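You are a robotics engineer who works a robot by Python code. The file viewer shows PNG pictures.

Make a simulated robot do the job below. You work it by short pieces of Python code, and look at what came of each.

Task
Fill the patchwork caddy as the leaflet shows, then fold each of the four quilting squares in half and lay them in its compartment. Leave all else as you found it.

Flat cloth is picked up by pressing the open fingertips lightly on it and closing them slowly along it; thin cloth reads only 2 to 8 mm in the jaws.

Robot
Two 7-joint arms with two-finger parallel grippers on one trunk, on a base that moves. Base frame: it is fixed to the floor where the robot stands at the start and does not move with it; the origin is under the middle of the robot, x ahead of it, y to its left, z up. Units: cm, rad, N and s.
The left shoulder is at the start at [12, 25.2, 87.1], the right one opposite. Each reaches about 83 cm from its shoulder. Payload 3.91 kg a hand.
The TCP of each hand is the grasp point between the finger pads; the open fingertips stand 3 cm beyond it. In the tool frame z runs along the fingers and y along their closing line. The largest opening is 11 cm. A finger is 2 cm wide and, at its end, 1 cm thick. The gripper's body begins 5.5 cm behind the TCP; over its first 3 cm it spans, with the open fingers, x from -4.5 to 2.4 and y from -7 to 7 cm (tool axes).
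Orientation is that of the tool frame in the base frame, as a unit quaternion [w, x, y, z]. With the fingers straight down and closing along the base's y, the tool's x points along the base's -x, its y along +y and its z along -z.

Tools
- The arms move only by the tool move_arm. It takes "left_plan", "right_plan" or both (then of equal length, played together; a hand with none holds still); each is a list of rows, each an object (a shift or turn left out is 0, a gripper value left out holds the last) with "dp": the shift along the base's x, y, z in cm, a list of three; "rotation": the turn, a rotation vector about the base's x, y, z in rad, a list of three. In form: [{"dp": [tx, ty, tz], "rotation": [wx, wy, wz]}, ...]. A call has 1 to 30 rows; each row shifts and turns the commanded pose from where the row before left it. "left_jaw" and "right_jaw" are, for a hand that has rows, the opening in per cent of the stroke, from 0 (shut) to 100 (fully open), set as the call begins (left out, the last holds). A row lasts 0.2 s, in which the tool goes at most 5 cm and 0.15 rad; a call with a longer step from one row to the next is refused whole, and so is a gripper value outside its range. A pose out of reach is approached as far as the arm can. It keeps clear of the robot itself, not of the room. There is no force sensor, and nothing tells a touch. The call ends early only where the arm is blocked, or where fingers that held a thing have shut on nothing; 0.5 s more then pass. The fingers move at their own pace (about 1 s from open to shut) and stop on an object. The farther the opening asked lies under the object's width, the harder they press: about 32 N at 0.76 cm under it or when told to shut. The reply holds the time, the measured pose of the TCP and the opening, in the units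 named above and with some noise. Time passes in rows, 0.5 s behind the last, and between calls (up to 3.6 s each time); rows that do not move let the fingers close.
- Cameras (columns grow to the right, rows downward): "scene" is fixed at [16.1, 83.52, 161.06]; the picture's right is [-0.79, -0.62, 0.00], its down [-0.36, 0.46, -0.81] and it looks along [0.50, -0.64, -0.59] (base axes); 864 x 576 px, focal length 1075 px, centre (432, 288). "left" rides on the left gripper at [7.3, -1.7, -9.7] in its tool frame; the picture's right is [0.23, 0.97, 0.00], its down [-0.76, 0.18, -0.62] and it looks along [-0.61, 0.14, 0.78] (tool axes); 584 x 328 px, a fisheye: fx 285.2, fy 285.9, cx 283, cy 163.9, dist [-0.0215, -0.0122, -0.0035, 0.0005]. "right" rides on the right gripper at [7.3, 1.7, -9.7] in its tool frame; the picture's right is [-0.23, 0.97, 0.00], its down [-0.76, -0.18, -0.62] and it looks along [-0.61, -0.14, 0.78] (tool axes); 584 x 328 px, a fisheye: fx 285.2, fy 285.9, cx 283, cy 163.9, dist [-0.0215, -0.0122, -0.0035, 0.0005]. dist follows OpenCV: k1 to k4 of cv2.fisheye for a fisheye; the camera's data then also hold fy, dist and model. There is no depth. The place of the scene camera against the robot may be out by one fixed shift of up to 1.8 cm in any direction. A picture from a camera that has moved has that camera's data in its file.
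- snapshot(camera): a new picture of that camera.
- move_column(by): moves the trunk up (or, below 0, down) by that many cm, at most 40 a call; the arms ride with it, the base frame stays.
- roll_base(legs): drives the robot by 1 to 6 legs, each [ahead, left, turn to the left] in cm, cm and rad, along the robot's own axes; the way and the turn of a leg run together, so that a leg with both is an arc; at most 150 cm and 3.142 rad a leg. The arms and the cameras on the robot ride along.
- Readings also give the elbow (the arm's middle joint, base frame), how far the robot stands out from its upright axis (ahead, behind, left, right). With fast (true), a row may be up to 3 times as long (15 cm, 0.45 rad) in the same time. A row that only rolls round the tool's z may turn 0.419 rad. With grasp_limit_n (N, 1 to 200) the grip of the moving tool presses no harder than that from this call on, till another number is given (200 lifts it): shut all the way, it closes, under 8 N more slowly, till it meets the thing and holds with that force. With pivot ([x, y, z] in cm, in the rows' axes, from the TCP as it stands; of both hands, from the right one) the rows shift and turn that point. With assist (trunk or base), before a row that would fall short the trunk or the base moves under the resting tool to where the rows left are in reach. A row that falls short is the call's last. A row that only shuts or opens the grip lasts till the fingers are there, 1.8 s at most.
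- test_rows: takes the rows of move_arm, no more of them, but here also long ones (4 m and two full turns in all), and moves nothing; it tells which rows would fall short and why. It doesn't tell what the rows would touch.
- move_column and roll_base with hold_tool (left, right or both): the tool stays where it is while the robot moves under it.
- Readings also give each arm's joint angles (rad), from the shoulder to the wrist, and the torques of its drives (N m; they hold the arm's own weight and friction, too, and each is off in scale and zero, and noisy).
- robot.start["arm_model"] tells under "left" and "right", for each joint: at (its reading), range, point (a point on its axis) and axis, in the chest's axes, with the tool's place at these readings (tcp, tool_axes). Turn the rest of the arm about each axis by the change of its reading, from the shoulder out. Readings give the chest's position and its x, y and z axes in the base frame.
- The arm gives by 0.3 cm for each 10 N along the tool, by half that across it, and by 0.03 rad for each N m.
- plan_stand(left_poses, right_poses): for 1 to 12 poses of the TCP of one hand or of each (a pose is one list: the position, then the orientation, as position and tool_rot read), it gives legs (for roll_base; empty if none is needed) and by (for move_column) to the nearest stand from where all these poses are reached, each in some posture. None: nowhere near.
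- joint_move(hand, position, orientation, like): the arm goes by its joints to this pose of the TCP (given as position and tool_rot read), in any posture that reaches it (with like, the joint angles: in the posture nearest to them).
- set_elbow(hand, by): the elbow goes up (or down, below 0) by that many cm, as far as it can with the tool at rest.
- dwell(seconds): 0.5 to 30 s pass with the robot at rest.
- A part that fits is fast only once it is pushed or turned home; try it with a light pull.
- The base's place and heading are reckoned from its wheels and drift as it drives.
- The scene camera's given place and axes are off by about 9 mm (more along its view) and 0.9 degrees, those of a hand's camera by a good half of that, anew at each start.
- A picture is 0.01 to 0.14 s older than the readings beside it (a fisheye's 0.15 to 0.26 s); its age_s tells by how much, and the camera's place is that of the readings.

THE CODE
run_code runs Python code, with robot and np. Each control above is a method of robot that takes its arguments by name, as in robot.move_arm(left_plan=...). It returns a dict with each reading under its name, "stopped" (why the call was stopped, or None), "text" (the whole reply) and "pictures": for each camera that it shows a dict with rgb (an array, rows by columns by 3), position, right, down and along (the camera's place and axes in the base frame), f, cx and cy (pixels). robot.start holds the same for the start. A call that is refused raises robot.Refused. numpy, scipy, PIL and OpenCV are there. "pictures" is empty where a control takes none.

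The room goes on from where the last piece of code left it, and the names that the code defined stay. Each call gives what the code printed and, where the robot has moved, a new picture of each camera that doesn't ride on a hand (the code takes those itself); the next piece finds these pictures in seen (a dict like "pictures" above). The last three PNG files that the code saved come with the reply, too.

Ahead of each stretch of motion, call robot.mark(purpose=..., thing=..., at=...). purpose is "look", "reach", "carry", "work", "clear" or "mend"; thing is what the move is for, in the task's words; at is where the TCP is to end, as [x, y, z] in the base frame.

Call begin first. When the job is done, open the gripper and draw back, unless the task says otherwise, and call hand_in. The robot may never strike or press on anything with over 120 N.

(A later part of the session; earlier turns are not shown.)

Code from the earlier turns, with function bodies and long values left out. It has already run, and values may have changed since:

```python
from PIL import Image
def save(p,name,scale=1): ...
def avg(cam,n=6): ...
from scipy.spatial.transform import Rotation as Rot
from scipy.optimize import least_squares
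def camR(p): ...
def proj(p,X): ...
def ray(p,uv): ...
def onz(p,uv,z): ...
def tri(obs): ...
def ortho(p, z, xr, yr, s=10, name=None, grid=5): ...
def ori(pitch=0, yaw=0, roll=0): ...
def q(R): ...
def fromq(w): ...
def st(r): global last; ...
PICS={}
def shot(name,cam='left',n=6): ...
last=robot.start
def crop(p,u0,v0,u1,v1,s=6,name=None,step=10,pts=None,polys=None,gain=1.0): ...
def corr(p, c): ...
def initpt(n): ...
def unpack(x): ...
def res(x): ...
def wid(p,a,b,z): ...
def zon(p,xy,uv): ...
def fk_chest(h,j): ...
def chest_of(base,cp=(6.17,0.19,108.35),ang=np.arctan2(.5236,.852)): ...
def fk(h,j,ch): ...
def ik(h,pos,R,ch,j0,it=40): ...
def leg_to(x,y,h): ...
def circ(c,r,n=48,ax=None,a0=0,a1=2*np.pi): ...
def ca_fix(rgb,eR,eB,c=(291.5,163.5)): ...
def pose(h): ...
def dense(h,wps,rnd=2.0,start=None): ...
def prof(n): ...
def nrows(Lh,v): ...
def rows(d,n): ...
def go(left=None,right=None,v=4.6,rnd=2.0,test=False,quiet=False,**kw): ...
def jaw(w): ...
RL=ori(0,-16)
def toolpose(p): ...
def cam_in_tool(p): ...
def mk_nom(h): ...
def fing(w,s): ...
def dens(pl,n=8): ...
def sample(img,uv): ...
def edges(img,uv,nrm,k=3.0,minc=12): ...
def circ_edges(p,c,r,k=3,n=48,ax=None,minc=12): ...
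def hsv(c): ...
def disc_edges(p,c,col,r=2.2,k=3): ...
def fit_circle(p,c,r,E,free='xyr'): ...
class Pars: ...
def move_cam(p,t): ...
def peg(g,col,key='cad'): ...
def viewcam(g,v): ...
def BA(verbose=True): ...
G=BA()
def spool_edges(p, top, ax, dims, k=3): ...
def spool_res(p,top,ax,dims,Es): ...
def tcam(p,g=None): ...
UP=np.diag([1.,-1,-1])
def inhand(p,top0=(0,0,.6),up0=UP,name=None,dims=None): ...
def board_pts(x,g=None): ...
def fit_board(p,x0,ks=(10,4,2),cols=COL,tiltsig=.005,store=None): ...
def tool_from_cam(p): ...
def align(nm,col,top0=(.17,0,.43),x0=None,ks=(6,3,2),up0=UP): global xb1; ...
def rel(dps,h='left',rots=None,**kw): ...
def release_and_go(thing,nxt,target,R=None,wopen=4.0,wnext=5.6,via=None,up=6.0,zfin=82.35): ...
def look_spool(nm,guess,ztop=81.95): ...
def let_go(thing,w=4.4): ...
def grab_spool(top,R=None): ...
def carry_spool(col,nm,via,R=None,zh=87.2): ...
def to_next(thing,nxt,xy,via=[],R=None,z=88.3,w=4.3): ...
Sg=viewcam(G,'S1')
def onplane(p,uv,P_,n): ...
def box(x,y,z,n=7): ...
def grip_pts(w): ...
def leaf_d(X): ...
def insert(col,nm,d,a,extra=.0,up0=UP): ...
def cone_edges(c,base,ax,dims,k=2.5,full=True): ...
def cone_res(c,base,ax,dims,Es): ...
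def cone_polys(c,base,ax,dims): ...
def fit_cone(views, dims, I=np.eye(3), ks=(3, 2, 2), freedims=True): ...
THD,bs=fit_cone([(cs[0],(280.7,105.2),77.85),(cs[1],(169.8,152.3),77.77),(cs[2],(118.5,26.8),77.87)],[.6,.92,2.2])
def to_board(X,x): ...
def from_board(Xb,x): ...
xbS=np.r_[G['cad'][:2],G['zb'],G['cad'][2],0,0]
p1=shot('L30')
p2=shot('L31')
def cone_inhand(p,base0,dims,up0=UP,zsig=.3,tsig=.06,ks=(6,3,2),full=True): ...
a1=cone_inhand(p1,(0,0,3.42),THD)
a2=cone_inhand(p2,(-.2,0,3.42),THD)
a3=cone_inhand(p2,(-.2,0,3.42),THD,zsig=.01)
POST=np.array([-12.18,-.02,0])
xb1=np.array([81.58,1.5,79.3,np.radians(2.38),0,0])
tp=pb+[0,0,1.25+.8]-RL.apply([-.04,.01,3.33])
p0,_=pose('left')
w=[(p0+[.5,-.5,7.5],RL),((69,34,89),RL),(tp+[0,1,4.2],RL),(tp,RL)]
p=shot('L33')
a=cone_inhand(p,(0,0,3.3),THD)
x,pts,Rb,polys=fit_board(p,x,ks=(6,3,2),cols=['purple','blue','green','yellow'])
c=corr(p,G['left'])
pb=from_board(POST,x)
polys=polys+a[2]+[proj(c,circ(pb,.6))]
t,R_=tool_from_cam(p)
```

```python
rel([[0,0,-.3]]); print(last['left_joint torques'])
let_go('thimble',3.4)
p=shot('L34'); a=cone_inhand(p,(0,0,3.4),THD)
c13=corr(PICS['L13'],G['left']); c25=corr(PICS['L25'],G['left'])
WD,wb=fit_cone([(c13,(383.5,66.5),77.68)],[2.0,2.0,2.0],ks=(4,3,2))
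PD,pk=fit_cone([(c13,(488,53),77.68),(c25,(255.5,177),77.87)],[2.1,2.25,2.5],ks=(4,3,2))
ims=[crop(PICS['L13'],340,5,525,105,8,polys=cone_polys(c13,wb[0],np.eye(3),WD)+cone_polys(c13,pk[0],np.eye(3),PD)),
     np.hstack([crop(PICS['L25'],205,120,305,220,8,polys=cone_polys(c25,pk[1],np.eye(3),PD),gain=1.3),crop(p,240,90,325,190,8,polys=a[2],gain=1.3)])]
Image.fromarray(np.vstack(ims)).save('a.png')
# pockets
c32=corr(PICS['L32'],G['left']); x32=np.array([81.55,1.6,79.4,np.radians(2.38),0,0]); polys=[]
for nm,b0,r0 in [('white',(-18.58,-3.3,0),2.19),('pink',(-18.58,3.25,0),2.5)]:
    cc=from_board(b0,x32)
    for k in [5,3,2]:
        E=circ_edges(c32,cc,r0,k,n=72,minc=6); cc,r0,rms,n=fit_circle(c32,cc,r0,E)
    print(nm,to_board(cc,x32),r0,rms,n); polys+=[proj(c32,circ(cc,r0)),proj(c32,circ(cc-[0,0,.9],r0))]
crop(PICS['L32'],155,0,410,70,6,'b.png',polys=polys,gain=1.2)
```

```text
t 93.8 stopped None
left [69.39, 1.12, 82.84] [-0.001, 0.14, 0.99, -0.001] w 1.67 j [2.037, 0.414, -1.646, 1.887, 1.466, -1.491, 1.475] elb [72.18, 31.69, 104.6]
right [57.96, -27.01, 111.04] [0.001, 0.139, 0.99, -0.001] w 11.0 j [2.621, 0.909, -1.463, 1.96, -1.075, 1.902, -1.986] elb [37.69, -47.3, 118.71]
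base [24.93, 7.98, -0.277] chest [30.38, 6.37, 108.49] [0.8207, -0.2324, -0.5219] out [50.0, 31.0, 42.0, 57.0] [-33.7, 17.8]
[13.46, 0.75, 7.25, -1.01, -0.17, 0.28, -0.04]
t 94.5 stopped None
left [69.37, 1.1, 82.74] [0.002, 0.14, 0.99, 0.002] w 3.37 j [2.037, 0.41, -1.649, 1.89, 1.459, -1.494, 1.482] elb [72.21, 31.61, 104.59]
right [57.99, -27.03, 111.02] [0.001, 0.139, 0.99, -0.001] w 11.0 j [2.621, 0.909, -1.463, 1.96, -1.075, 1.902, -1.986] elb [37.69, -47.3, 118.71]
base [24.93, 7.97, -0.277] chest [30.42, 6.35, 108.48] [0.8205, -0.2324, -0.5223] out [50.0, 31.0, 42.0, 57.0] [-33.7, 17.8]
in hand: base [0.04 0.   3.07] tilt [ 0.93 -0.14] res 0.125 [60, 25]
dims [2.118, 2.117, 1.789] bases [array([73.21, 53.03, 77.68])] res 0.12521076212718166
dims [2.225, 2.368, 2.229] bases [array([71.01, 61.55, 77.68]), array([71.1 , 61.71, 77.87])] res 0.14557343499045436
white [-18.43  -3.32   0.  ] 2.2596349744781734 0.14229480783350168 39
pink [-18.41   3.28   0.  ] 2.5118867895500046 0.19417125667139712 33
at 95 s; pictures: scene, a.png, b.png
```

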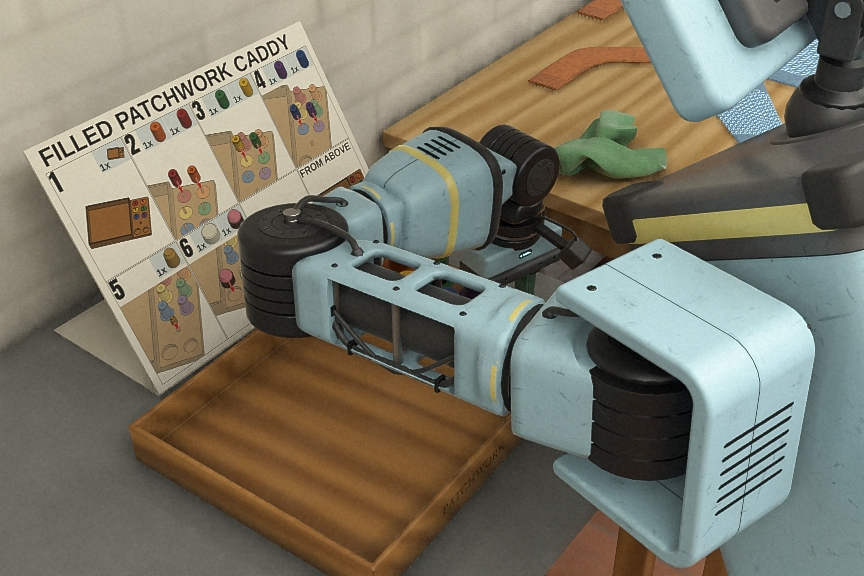

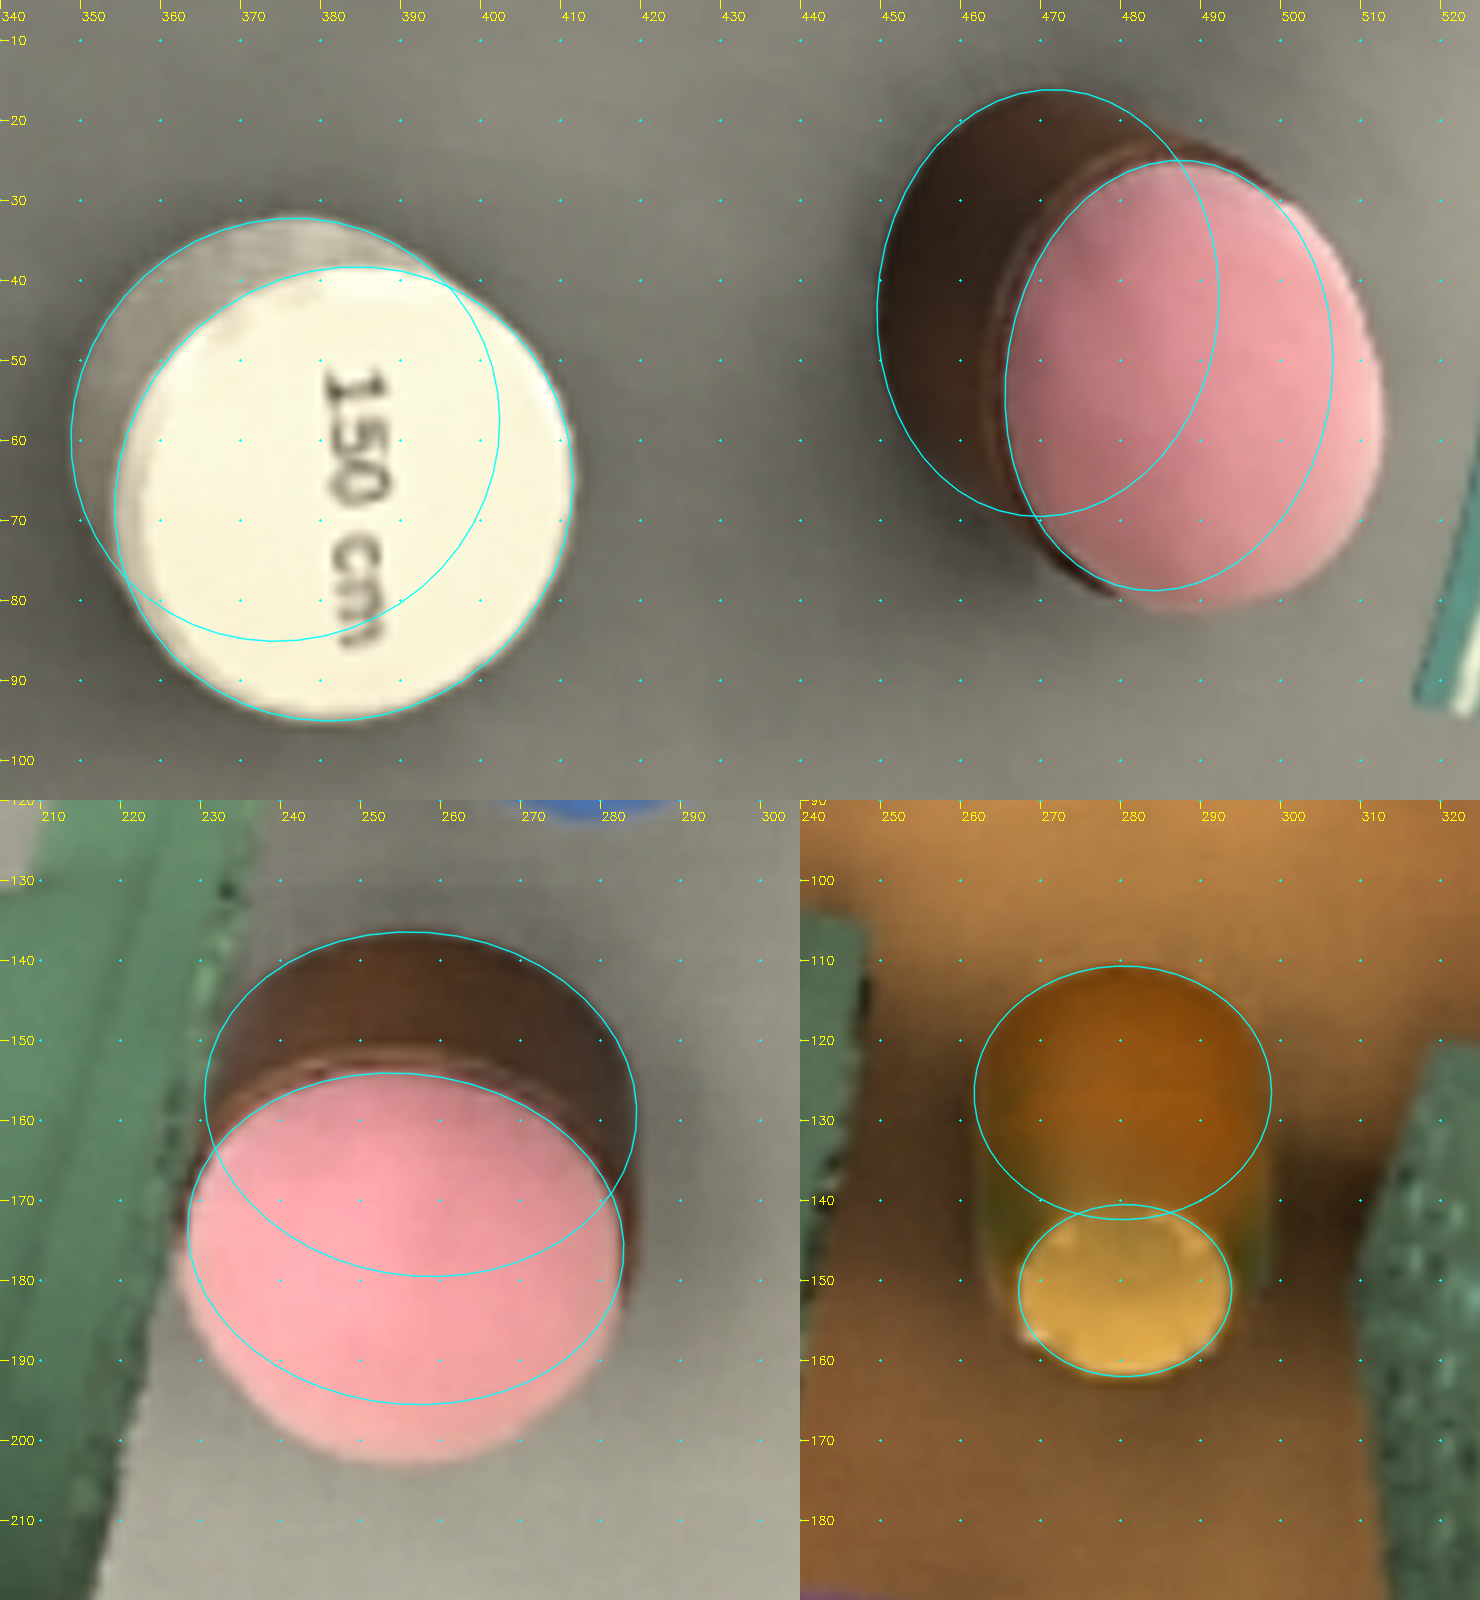

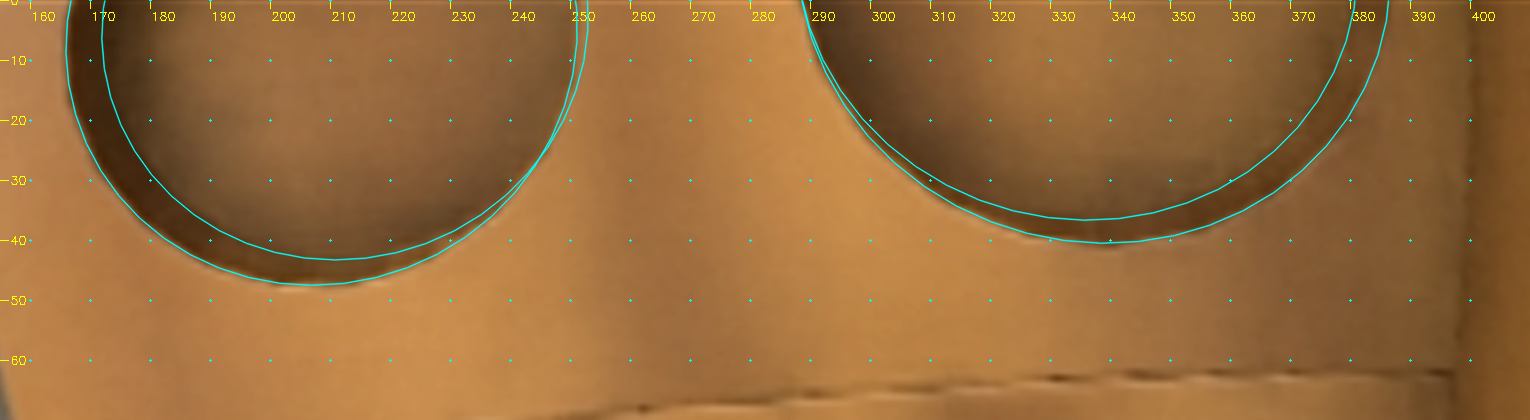

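```python
p0,R0_=pose('left')
robot.mark(purpose='reach',thing='white tape measure',at=[73.2,53.0,81.7])
w=[(p0+[0,0,6],R0_),((72.5,34,89.5),RL),((73.2,51,88.5),RL),((73.2,53.0,85.5),RL)]
if 'every row' in go(left=w,rnd=1.6,test=True):
    go(left=w,rnd=1.6,left_jaw=jaw(5.8))
    p=shot('L35'); c=corr(p,G['left'])
    WD2,wb=fit_cone([(c,proj(c,[73.2,53,77.75+1.79]),77.75),(c13,(383.5,66.5),77.68)],WD,ks=(5,3,2))
    S=shot('S35','scene'); Sg2=dict(Sg); Sg2['rgb']=S['rgb']
    pb=from_board(POST,xbS)
    Image.fromarray(np.hstack([crop(p,225,45,335,145,7,polys=cone_polys(c,wb[0],np.eye(3),WD2)),crop(S,480,295,530,345,14,polys=cone_polys(Sg2,pb,np.eye(3),THD),gain=1.3)])).save('a.png')
```

```text
16 rows: every row is in reach
t 98.1 stopped None
left [73.29, 53.02, 85.42] [-0.002, 0.142, 0.99, 0.001] w 5.76 j [2.098, 1.775, -1.641, 1.93, 1.543, -1.487, 0.148] elb [44.29, 63.12, 107.18]
right [58.0, -27.04, 111.01] [0.001, 0.139, 0.99, -0.001] w 11.0 j [2.623, 0.908, -1.461, 1.958, -1.073, 1.904, -1.986] elb [37.69, -47.3, 118.61]
base [24.93, 7.97, -0.277] chest [30.45, 6.31, 108.37] [0.8199, -0.2321, -0.5234] out [46.0, 31.0, 64.0, 57.0] [-33.7, 17.8]
dims [2.114, 2.122, 1.758] bases [array([73.28, 53.07, 77.75]), array([73.22, 53.04, 77.68])] res 0.14055857328701216
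at 98 s; pictures: scene, a.png
```

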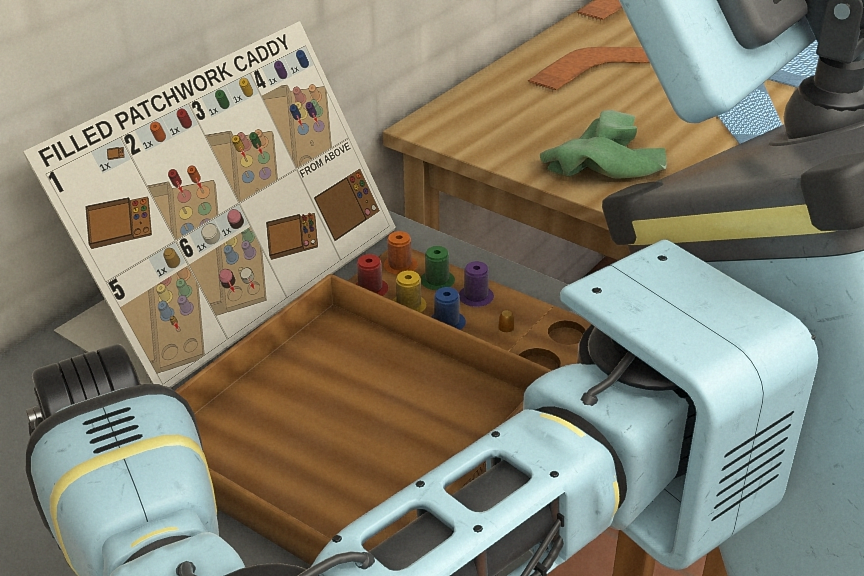

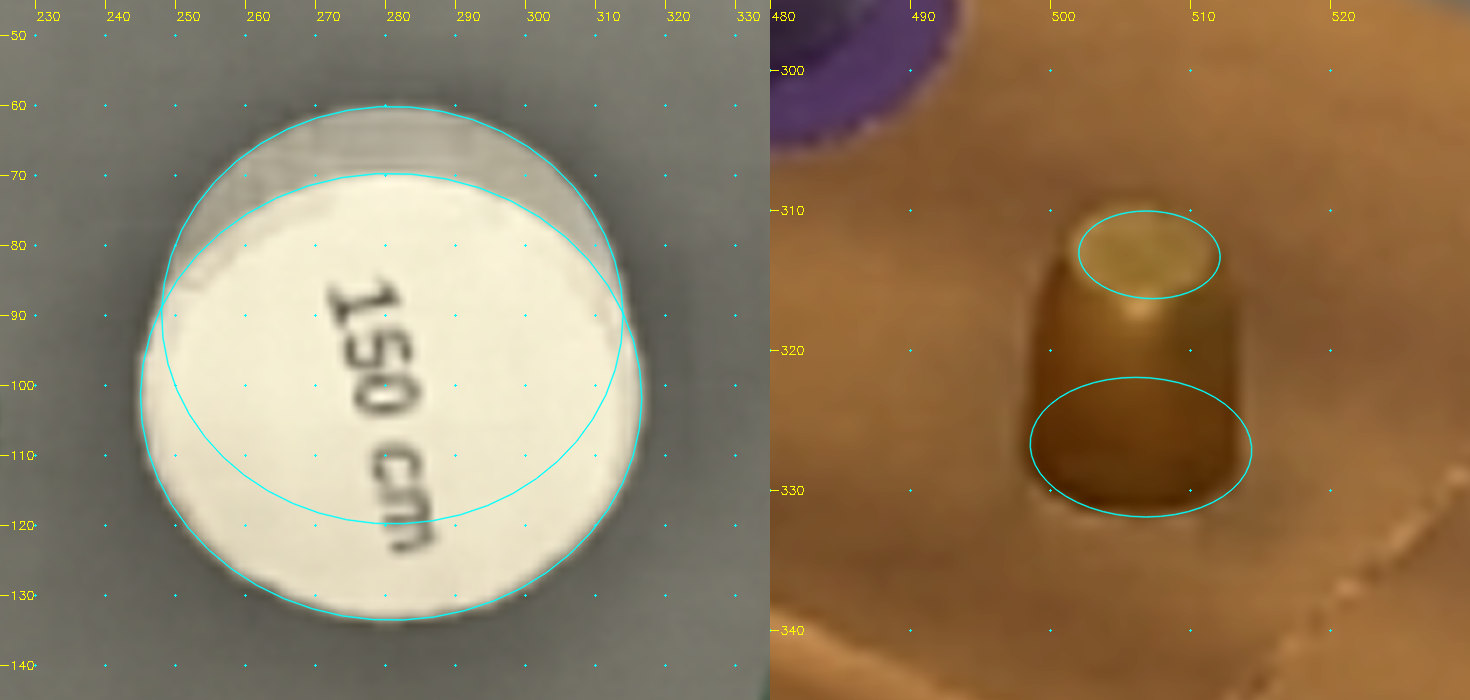

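```python
WD=WD2; b=wb[0]
go(left=[((b[0],b[1],84),RL),((b[0],b[1],81.65),RL)],v=2.5,rnd=.5)
p1=shot('L36'); a1=cone_inhand(p1,(0,0,3.9),WD)
r=robot.move_arm(left_plan=[{}],left_jaw=0,grasp_limit_n=14); st(r)
p2=shot('L37'); a2=cone_inhand(p2,a1[0],WD)
POCK=dict(white=(np.array([-18.43,-3.3,0]),2.26),pink=(np.array([-18.43,3.3,0]),2.51))
xb1=np.array([81.55,1.6,79.35,np.radians(2.38),0,0])
pc=from_board(POCK['white'][0],xb1); tp=pc+[0,0,1.2]-RL.apply(a2[0]); print(pc,tp)
if 4.0<r['left_width']<4.4:
    robot.mark(purpose='carry',thing='white tape measure',at=[tp[0],tp[1],82.4])
    p0,_=pose('left'); w=[(p0+[0,0,7.5],RL),((67.5,28,89.5),RL),(tp+[0,1.5,4.6],RL),(tp,RL)]
    if 'every row' in go(left=w,rnd=1.6,test=True):
        go(left=w,rnd=1.6)
        p=shot('L38'); a=cone_inhand(p,a2[0],WD); c=corr(p,G['left'])
        polys=a[2]+[proj(c,circ(from_board(v[0],xb1),v[1])) for v in POCK.values()]
        crop(p,170,20,440,220,5.5,'a.png',polys=polys,step=20,gain=1.1)
```

```text
t 98.9 stopped None
left [73.28, 53.09, 81.69] [0.0, 0.137, 0.991, -0.003] w 5.76 j [2.037, 1.763, -1.703, 1.913, 1.518, -1.36, 0.155] elb [44.7, 63.02, 107.2]
right [58.01, -27.03, 111.02] [0.001, 0.139, 0.99, -0.001] w 11.0 j [2.625, 0.908, -1.461, 1.958, -1.073, 1.904, -1.986] elb [37.69, -47.3, 118.61]
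base [24.93, 7.97, -0.277] chest [30.46, 6.31, 108.37] [0.8198, -0.2321, -0.5235] out [46.0, 31.0, 65.0, 57.0] [-33.7, 17.8]
in hand: base [-0.08 -0.    4.  ] tilt [-0.29  0.31] res 0.14 [60, 25]
t 100.4 stopped None
left [73.28, 53.08, 81.68] [0.0, 0.137, 0.991, -0.003] w 3.91 j [2.037, 1.761, -1.703, 1.913, 1.517, -1.36, 0.155] elb [44.7, 63.02, 107.2]
right [58.0, -27.03, 111.02] [0.001, 0.139, 0.99, -0.001] w 11.0 j [2.623, 0.908, -1.461, 1.958, -1.073, 1.904, -1.986] elb [37.69, -47.3, 118.61]
base [24.93, 7.97, -0.277] chest [30.45, 6.31, 108.37] [0.8198, -0.2321, -0.5234] out [46.0, 31.0, 65.0, 57.0] [-33.7, 17.8]
in hand: base [-0.04  0.04  3.84] tilt [-0.42  0.26] res 0.137 [49, 25]
[63.27 -2.46 79.35] [63.22 -2.49 84.39]
at 100 s; pictures: scene
```

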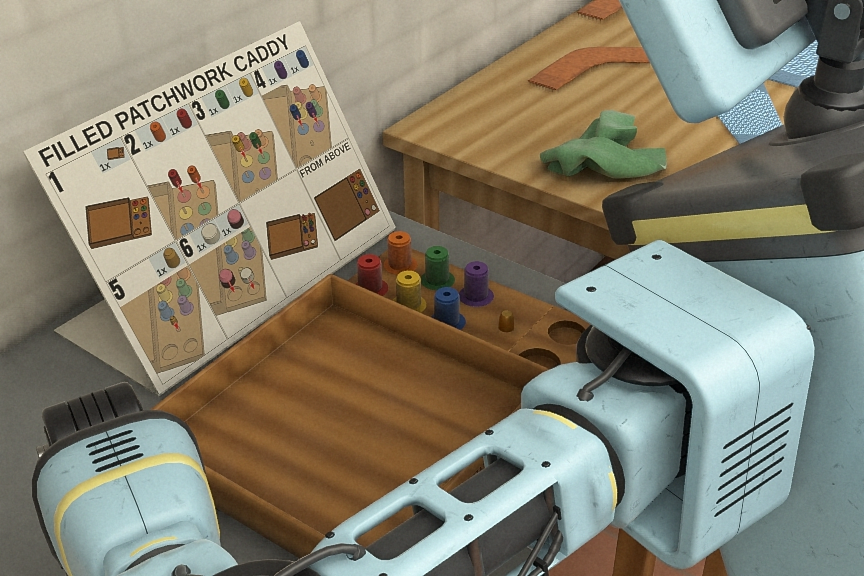

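```python
Image.fromarray(np.hstack([crop(p_,220,75,345,195,6,polys=a_[2]) for p_,a_ in [(p1,a1),(p2,a2)]])).save('b.png')
robot.mark(purpose='carry',thing='white tape measure',at=[tp[0],tp[1],82.4])
p0,_=pose('left'); w=[(p0+[0,0,7.5],RL),((67.5,28,89.5),RL),(tp+[0,1.5,4.6],RL),(tp,RL)]
if 'every row' in go(left=w,rnd=1.6,test=True):
    go(left=w,rnd=1.6)
    p=shot('L38'); a=cone_inhand(p,a2[0],WD); c=corr(p,G['left'])
    polys=a[2]+[proj(c,circ(from_board(v[0],xb1),v[1])) for v in POCK.values()]
    crop(p,170,20,440,220,5.5,'a.png',polys=polys,step=20,gain=1.1)
```

```text
18 rows: every row is in reach
t 104.5 stopped None
left [63.14, -2.53, 84.37] [0.0, 0.14, 0.99, 0.0] w 3.91 j [2.063, 0.271, -1.634, 1.955, 1.489, -1.52, 1.684] elb [72.18, 26.9, 105.21]
right [57.99, -27.04, 111.02] [0.001, 0.139, 0.99, -0.001] w 11.0 j [2.623, 0.908, -1.461, 1.958, -1.073, 1.904, -1.986] elb [37.69, -47.3, 118.61]
base [24.93, 7.97, -0.277] chest [30.45, 6.3, 108.39] [0.8199, -0.2321, -0.5233] out [47.0, 31.0, 37.0, 57.0] [-33.7, 17.8]
in hand: base [-0.01  0.04  3.78] tilt [-0.07  0.43] res 0.134 [51, 25]
at 104 s; pictures: scene, b.png, a.png
```

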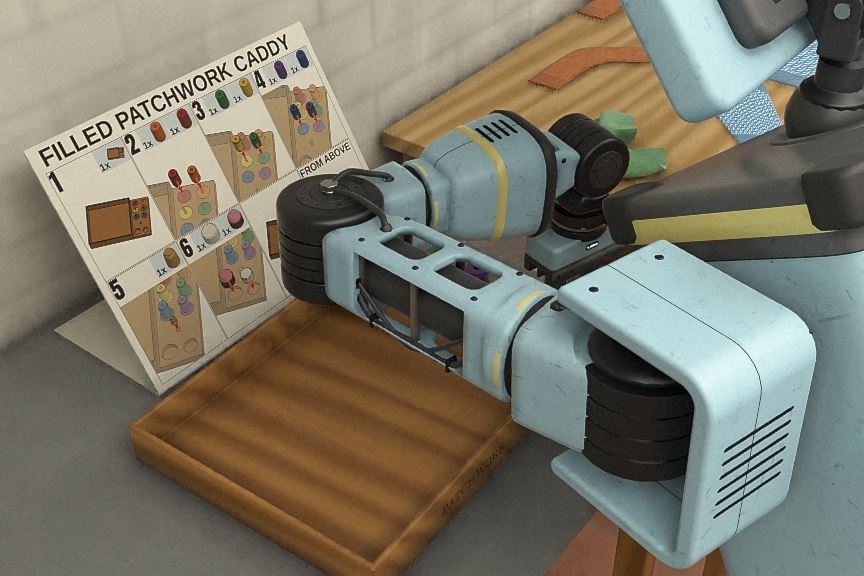

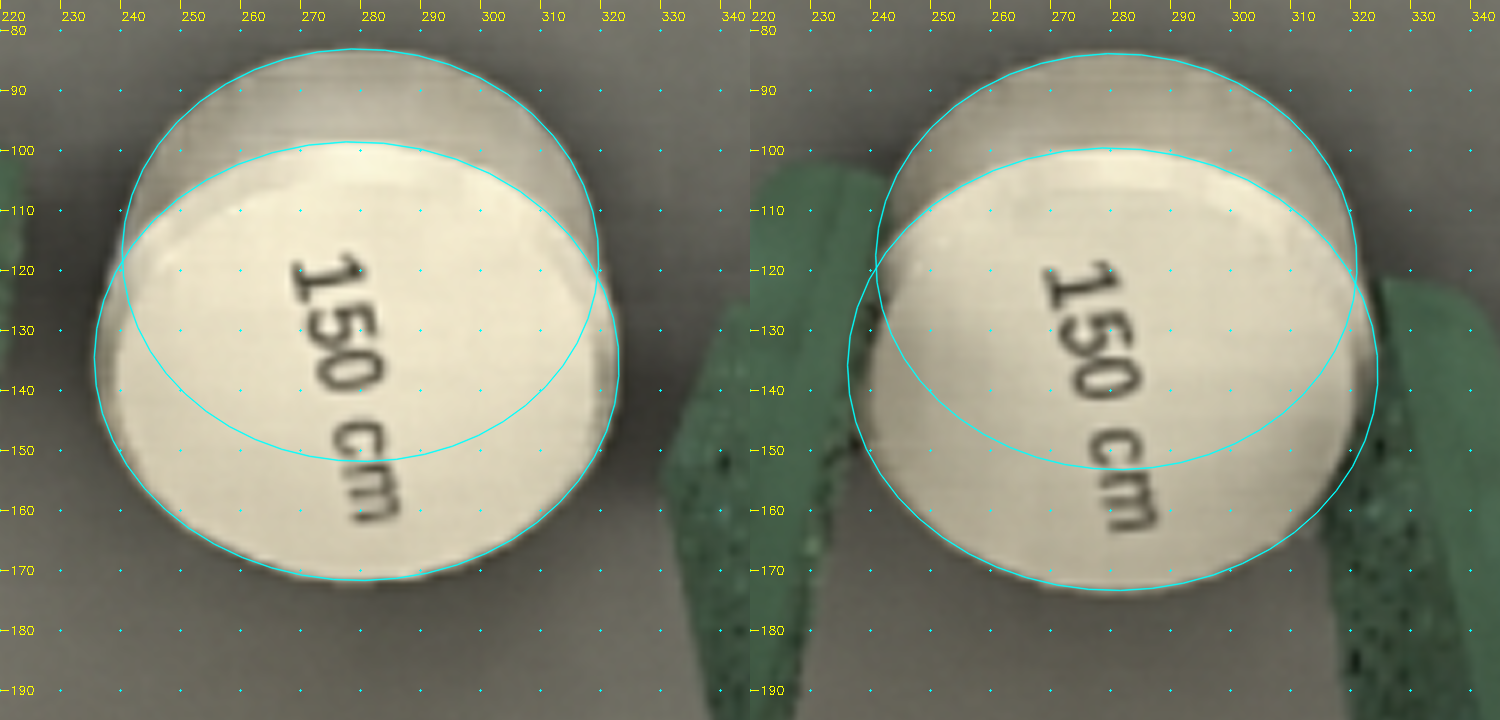

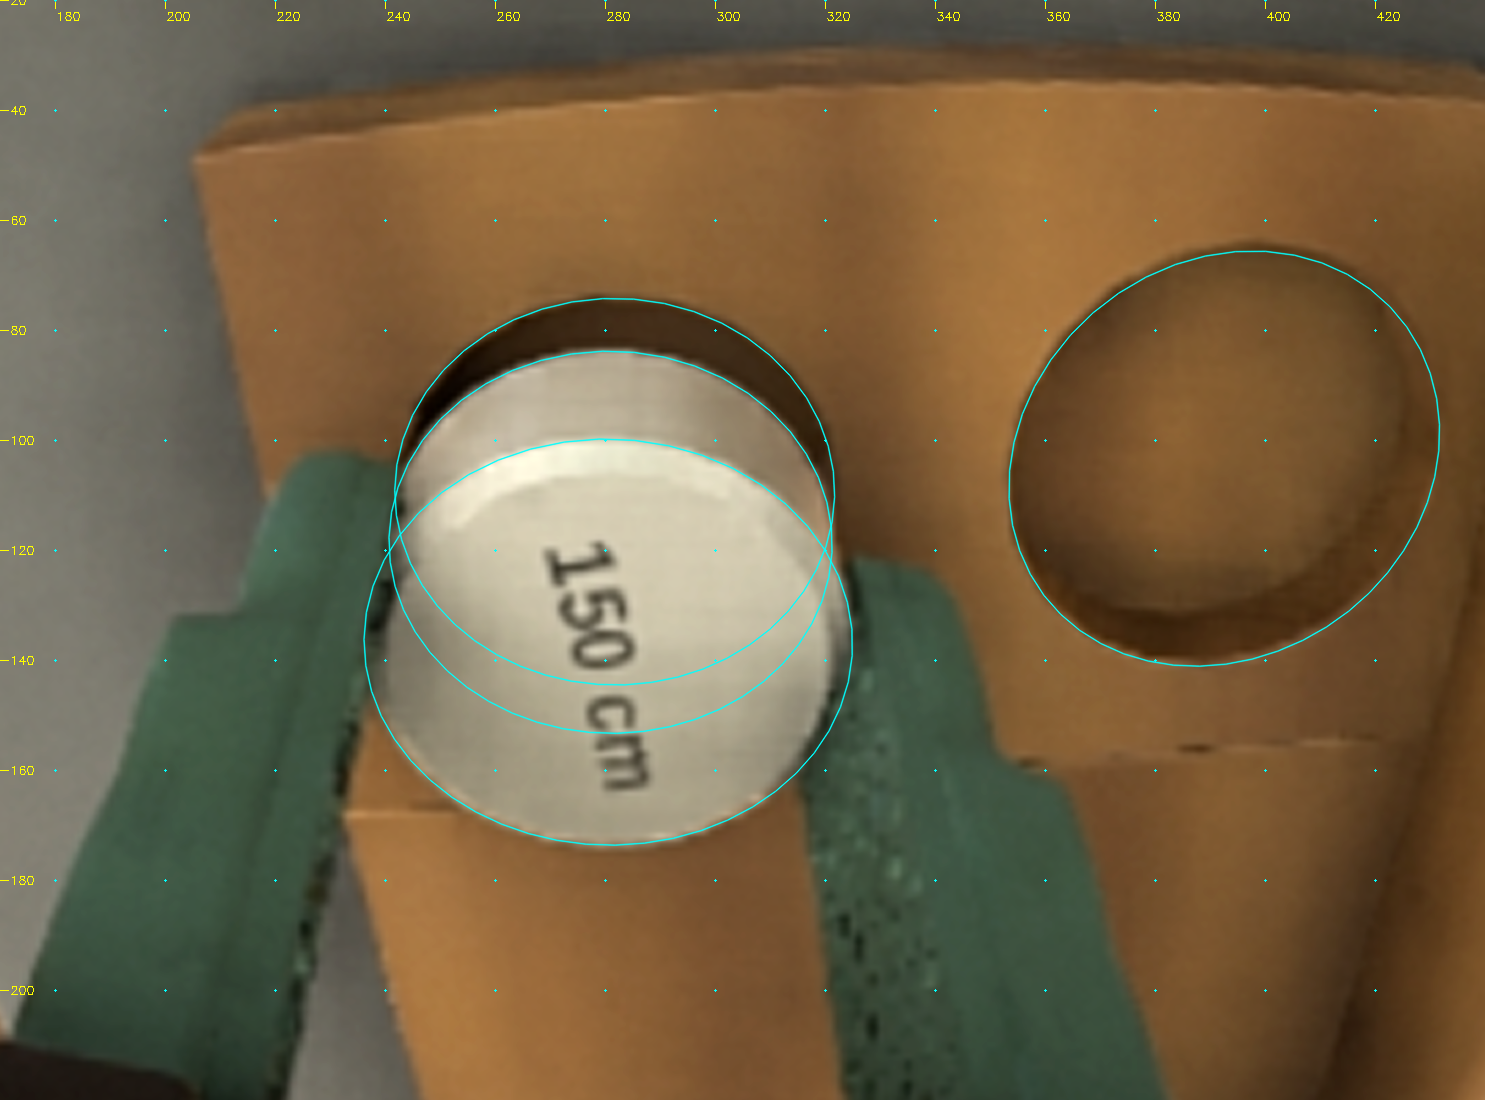

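```python
def fit_pockets(p,x0,sel,ks=(3,2,2)):
    c=corr(p,G['left']); x=np.array(x0[:4],float); full=lambda x:np.r_[x,0,0]
    for k in ks:
        Es={}
        for n,(b,r0) in POCK.items():
            if n not in sel: continue
            E=circ_edges(c,from_board(b,full(x)),r0,k,n=90,minc=6); E['ok']&=sel[n](E); Es[n]=E
        f=lambda x:np.concatenate([((proj(c,from_board(POCK[n][0],full(x))+POCK[n][1]*E['u'][E['ok']])-E['e'][E['ok']])*E['n'][E['ok']]).sum(1)/.4 for n,E in Es.items()]+[[(x[2]-x0[2])/.3,(x[3]-x0[3])/.01]])
        s=least_squares(f,x,loss='soft_l1'); x=s.x
    print('board',x[:3],np.degrees(x[3]),'res',np.median(np.abs(s.fun))*.4,{n:int(E['ok'].sum()) for n,E in Es.items()})
    return full(x),[proj(c,circ(from_board(v[0],full(x)),v[1])) for v in POCK.values()]
x,polys=fit_pockets(p,xb1,dict(white=lambda E:E['e'][:,1]<97,pink=lambda E:E['e'][:,1]>0))
t,R_=tool_from_cam(p); B_=t+R_.apply(a[0]); pc=from_board(POCK['white'][0],x); print(B_,pc,pc-B_)
E=circ_edges(c,from_board(POCK['pink'][0],x)-[0,0,1],2.51,3,n=72,minc=4); E['ok']&=(E['e'][:,1]>115)&(E['e'][:,0]>372)
print('pocket floor',fit_circle(c,from_board(POCK['pink'][0],x)-[0,0,1],2.51,E,'z'))
crop(p,220,50,440,190,7,'a.png',polys=polys+a[2],step=20,gain=1.1)
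```

```text
board [81.52  1.78 79.28] 2.899840504867876 res 0.22318595368891853 {'white': 33, 'pink': 88}
[63.17 -2.49 80.58] [63.29 -2.45 79.28] [ 0.11  0.04 -1.29]
pocket floor (array([62.95,  4.14, 78.26]), 2.51, np.float64(0.1616802298113433), np.int64(15))
at 104 s; pictures: a.png
```

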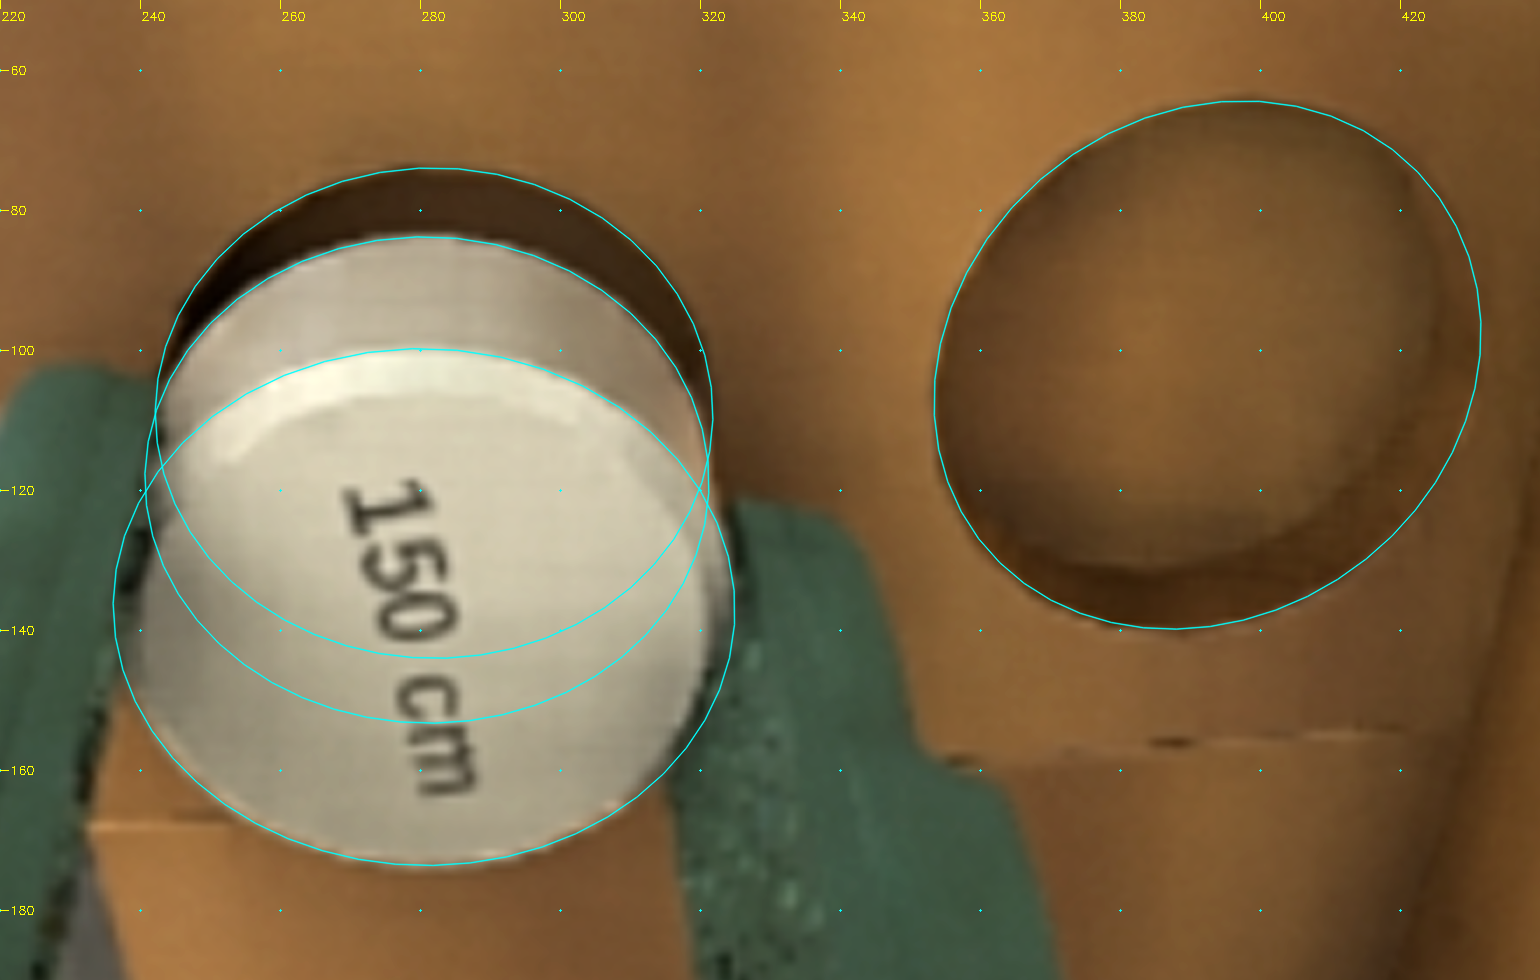

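```python
rel([[.08,.05,-.5],[0,0,-.45],[0,0,-.3],[0,0,-.3],[0,0,-.35]]); print(last['left_joint torques'])
p=shot('L39'); a=cone_inhand(p,a[0],WD); c=corr(p,G['left'])
x,polys=fit_pockets(p,x,dict(pink=lambda E:E['e'][:,1]>0))
t,R_=tool_from_cam(p); B_=t+R_.apply(a[0]); pc=from_board(POCK['white'][0],x); print(B_,pc,pc-B_)
crop(p,210,55,450,200,6.5,'a.png',polys=polys+a[2][1:],step=20,gain=1.1)
```

```text
t 105.7 stopped None
left [63.25, -2.43, 82.61] [0.0, 0.14, 0.99, 0.0] w 3.91 j [2.046, 0.271, -1.672, 1.948, 1.457, -1.485, 1.679] elb [72.09, 27.0, 104.6]
right [58.0, -27.03, 111.02] [0.001, 0.139, 0.99, -0.001] w 11.0 j [2.623, 0.908, -1.461, 1.958, -1.073, 1.904, -1.986] elb [37.69, -47.3, 118.61]
base [24.93, 7.97, -0.277] chest [30.45, 6.31, 108.4] [0.82, -0.2322, -0.5232] out [47.0, 31.0, 37.0, 57.0] [-33.7, 17.8]
[15.08, 0.71, 8.82, -1.1, -0.32, 0.02, -0.02]
in hand: base [-0.08  0.05  3.87] tilt [-0.17 -0.42] res 0.179 [54, 25]
board [81.49  1.77 79.34] 2.899838698563904 res 0.29145746812786755 {'pink': 89}
[63.33 -2.41 78.73] [63.25 -2.46 79.34] [-0.08 -0.04  0.62]
at 106 s; pictures: scene, a.png
```

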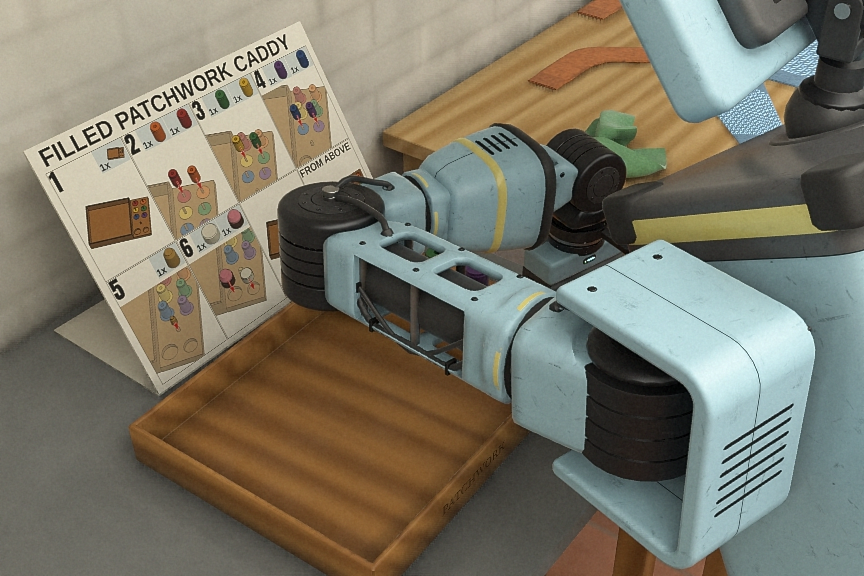

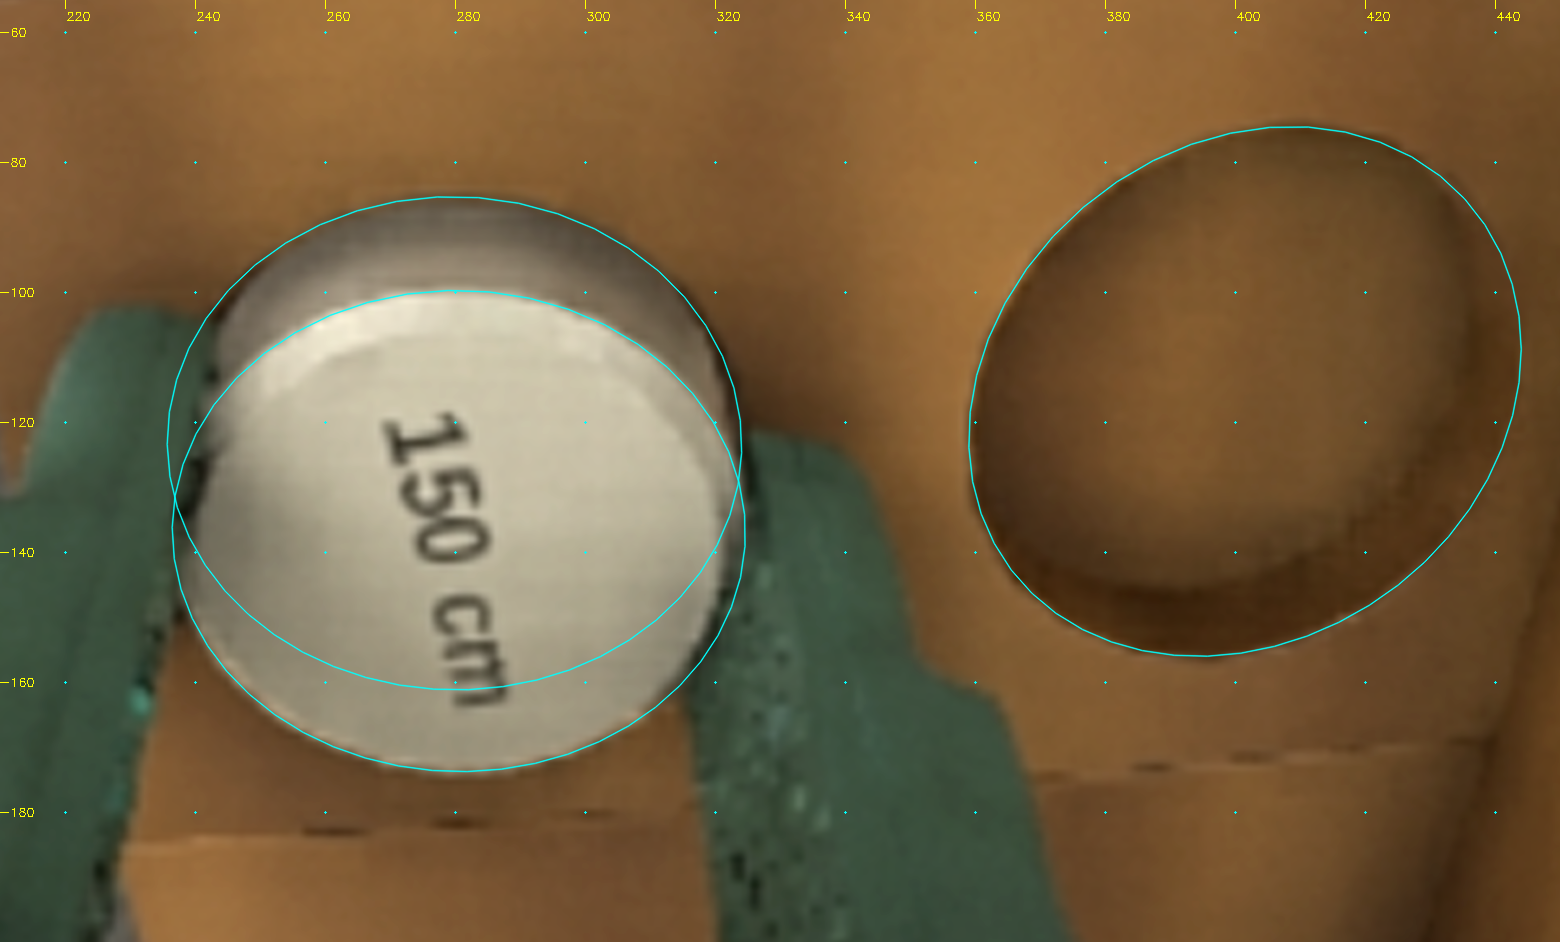

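```python
let_go('white tape measure',6.2)
p=shot('L40'); a_=cone_inhand(p,a[0]+[0,0,.55],WD,zsig=.2); t,R_=tool_from_cam(p); print('tape base',t+R_.apply(a_[0]))
im0=crop(p,220,70,345,195,6,polys=a_[2][1:])
RP=ori(0,-65)
if abs(np.degrees(np.arccos(abs(a_[1][2,2]))))<4:
    p0,R0_=pose('left')
    robot.mark(purpose='reach',thing='pink pincushion',at=[71.05,61.6,81.9])
    w=[(p0+[0,0,6.5],R0_),((69,30,90),ori(0,-40)),((71,59,89.5),RP),((71.05,61.6,86.5),RP)]
    if 'every row' in go(left=w,rnd=1.6,test=True):
        go(left=w,rnd=1.6)
        p=shot('L41'); c=corr(p,G['left'])
        def pin_edges(c,base,ax,k):
            tc=c['position']-base; tc=tc-ax[:,2]*(tc@ax[:,2]); tc/=np.linalg.norm(tc); out=[]
            for dz,r,wh in [(PD[2],PD[0],0),(0,PD[1],1)]:
                E=circ_edges(c,base+ax[:,2]*dz,r,k,n=72,ax=ax,minc=6); E['ok']&=E['u']@tc>(.2 if wh==0 else .3); E['ul']=E['u']@ax; E['wh']=wh; out.append(E)
            return out
        def fit_pin(c,b0,ax=np.eye(3),zs=.1,ks=(7,3,2)):
            b=np.array(b0,float)
            for k in ks:
                Es=pin_edges(c,b,ax,k); s=least_squares(lambda x:np.r_[cone_res(c,x,ax,PD,Es)/.4,(x[2]-b0[2])/zs],b,loss='soft_l1'); b=s.x
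            print('pin base',b,'res',round(np.median(np.abs(s.fun))*.4,3),[int(E['ok'].sum()) for E in Es]); return b,cone_polys(c,b,ax,PD)
        b,polys=fit_pin(c,[71.05,61.6,77.75])
        Image.fromarray(np.hstack([im0,crop(p,220,30,345,155,6,polys=polys,gain=1.2)])).save('a.png')
```

```text
t 106.4 stopped None
left [63.23, -2.41, 82.7] [0.0, 0.14, 0.99, 0.0] w 6.21 j [2.046, 0.271, -1.67, 1.948, 1.459, -1.487, 1.679] elb [72.09, 27.0, 104.6]
right [58.0, -27.04, 111.01] [0.001, 0.139, 0.99, -0.001] w 11.0 j [2.623, 0.908, -1.461, 1.958, -1.073, 1.904, -1.986] elb [37.69, -47.3, 118.61]
base [24.93, 7.97, -0.277] chest [30.45, 6.31, 108.39] [0.82, -0.2322, -0.5232] out [47.0, 31.0, 37.0, 57.0] [-33.7, 17.8]
in hand: base [-0.11  0.01  4.23] tilt [ 0.19 -0.47] res 0.268 [57, 18]
tape base [63.35 -2.45 78.46]
19 rows: every row is in reach
t 110.7 stopped None
left [71.08, 61.62, 86.55] [0.002, 0.536, 0.844, -0.001] w 6.21 j [2.129, 1.897, -1.632, 1.777, 1.56, -1.517, -0.976] elb [40.3, 63.49, 107.21]
right [58.0, -27.04, 111.01] [0.001, 0.139, 0.99, -0.001] w 11.0 j [2.621, 0.909, -1.461, 1.96, -1.075, 1.902, -1.986] elb [37.69, -47.29, 118.7]
base [24.93, 7.97, -0.277] chest [30.44, 6.32, 108.45] [0.8203, -0.2322, -0.5227] out [46.0, 31.0, 71.0, 57.0] [-33.7, 17.8]
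pin base [71.14 61.64 77.78] res 0.305 [32, 30]
at 111 s; pictures: scene, a.png
```

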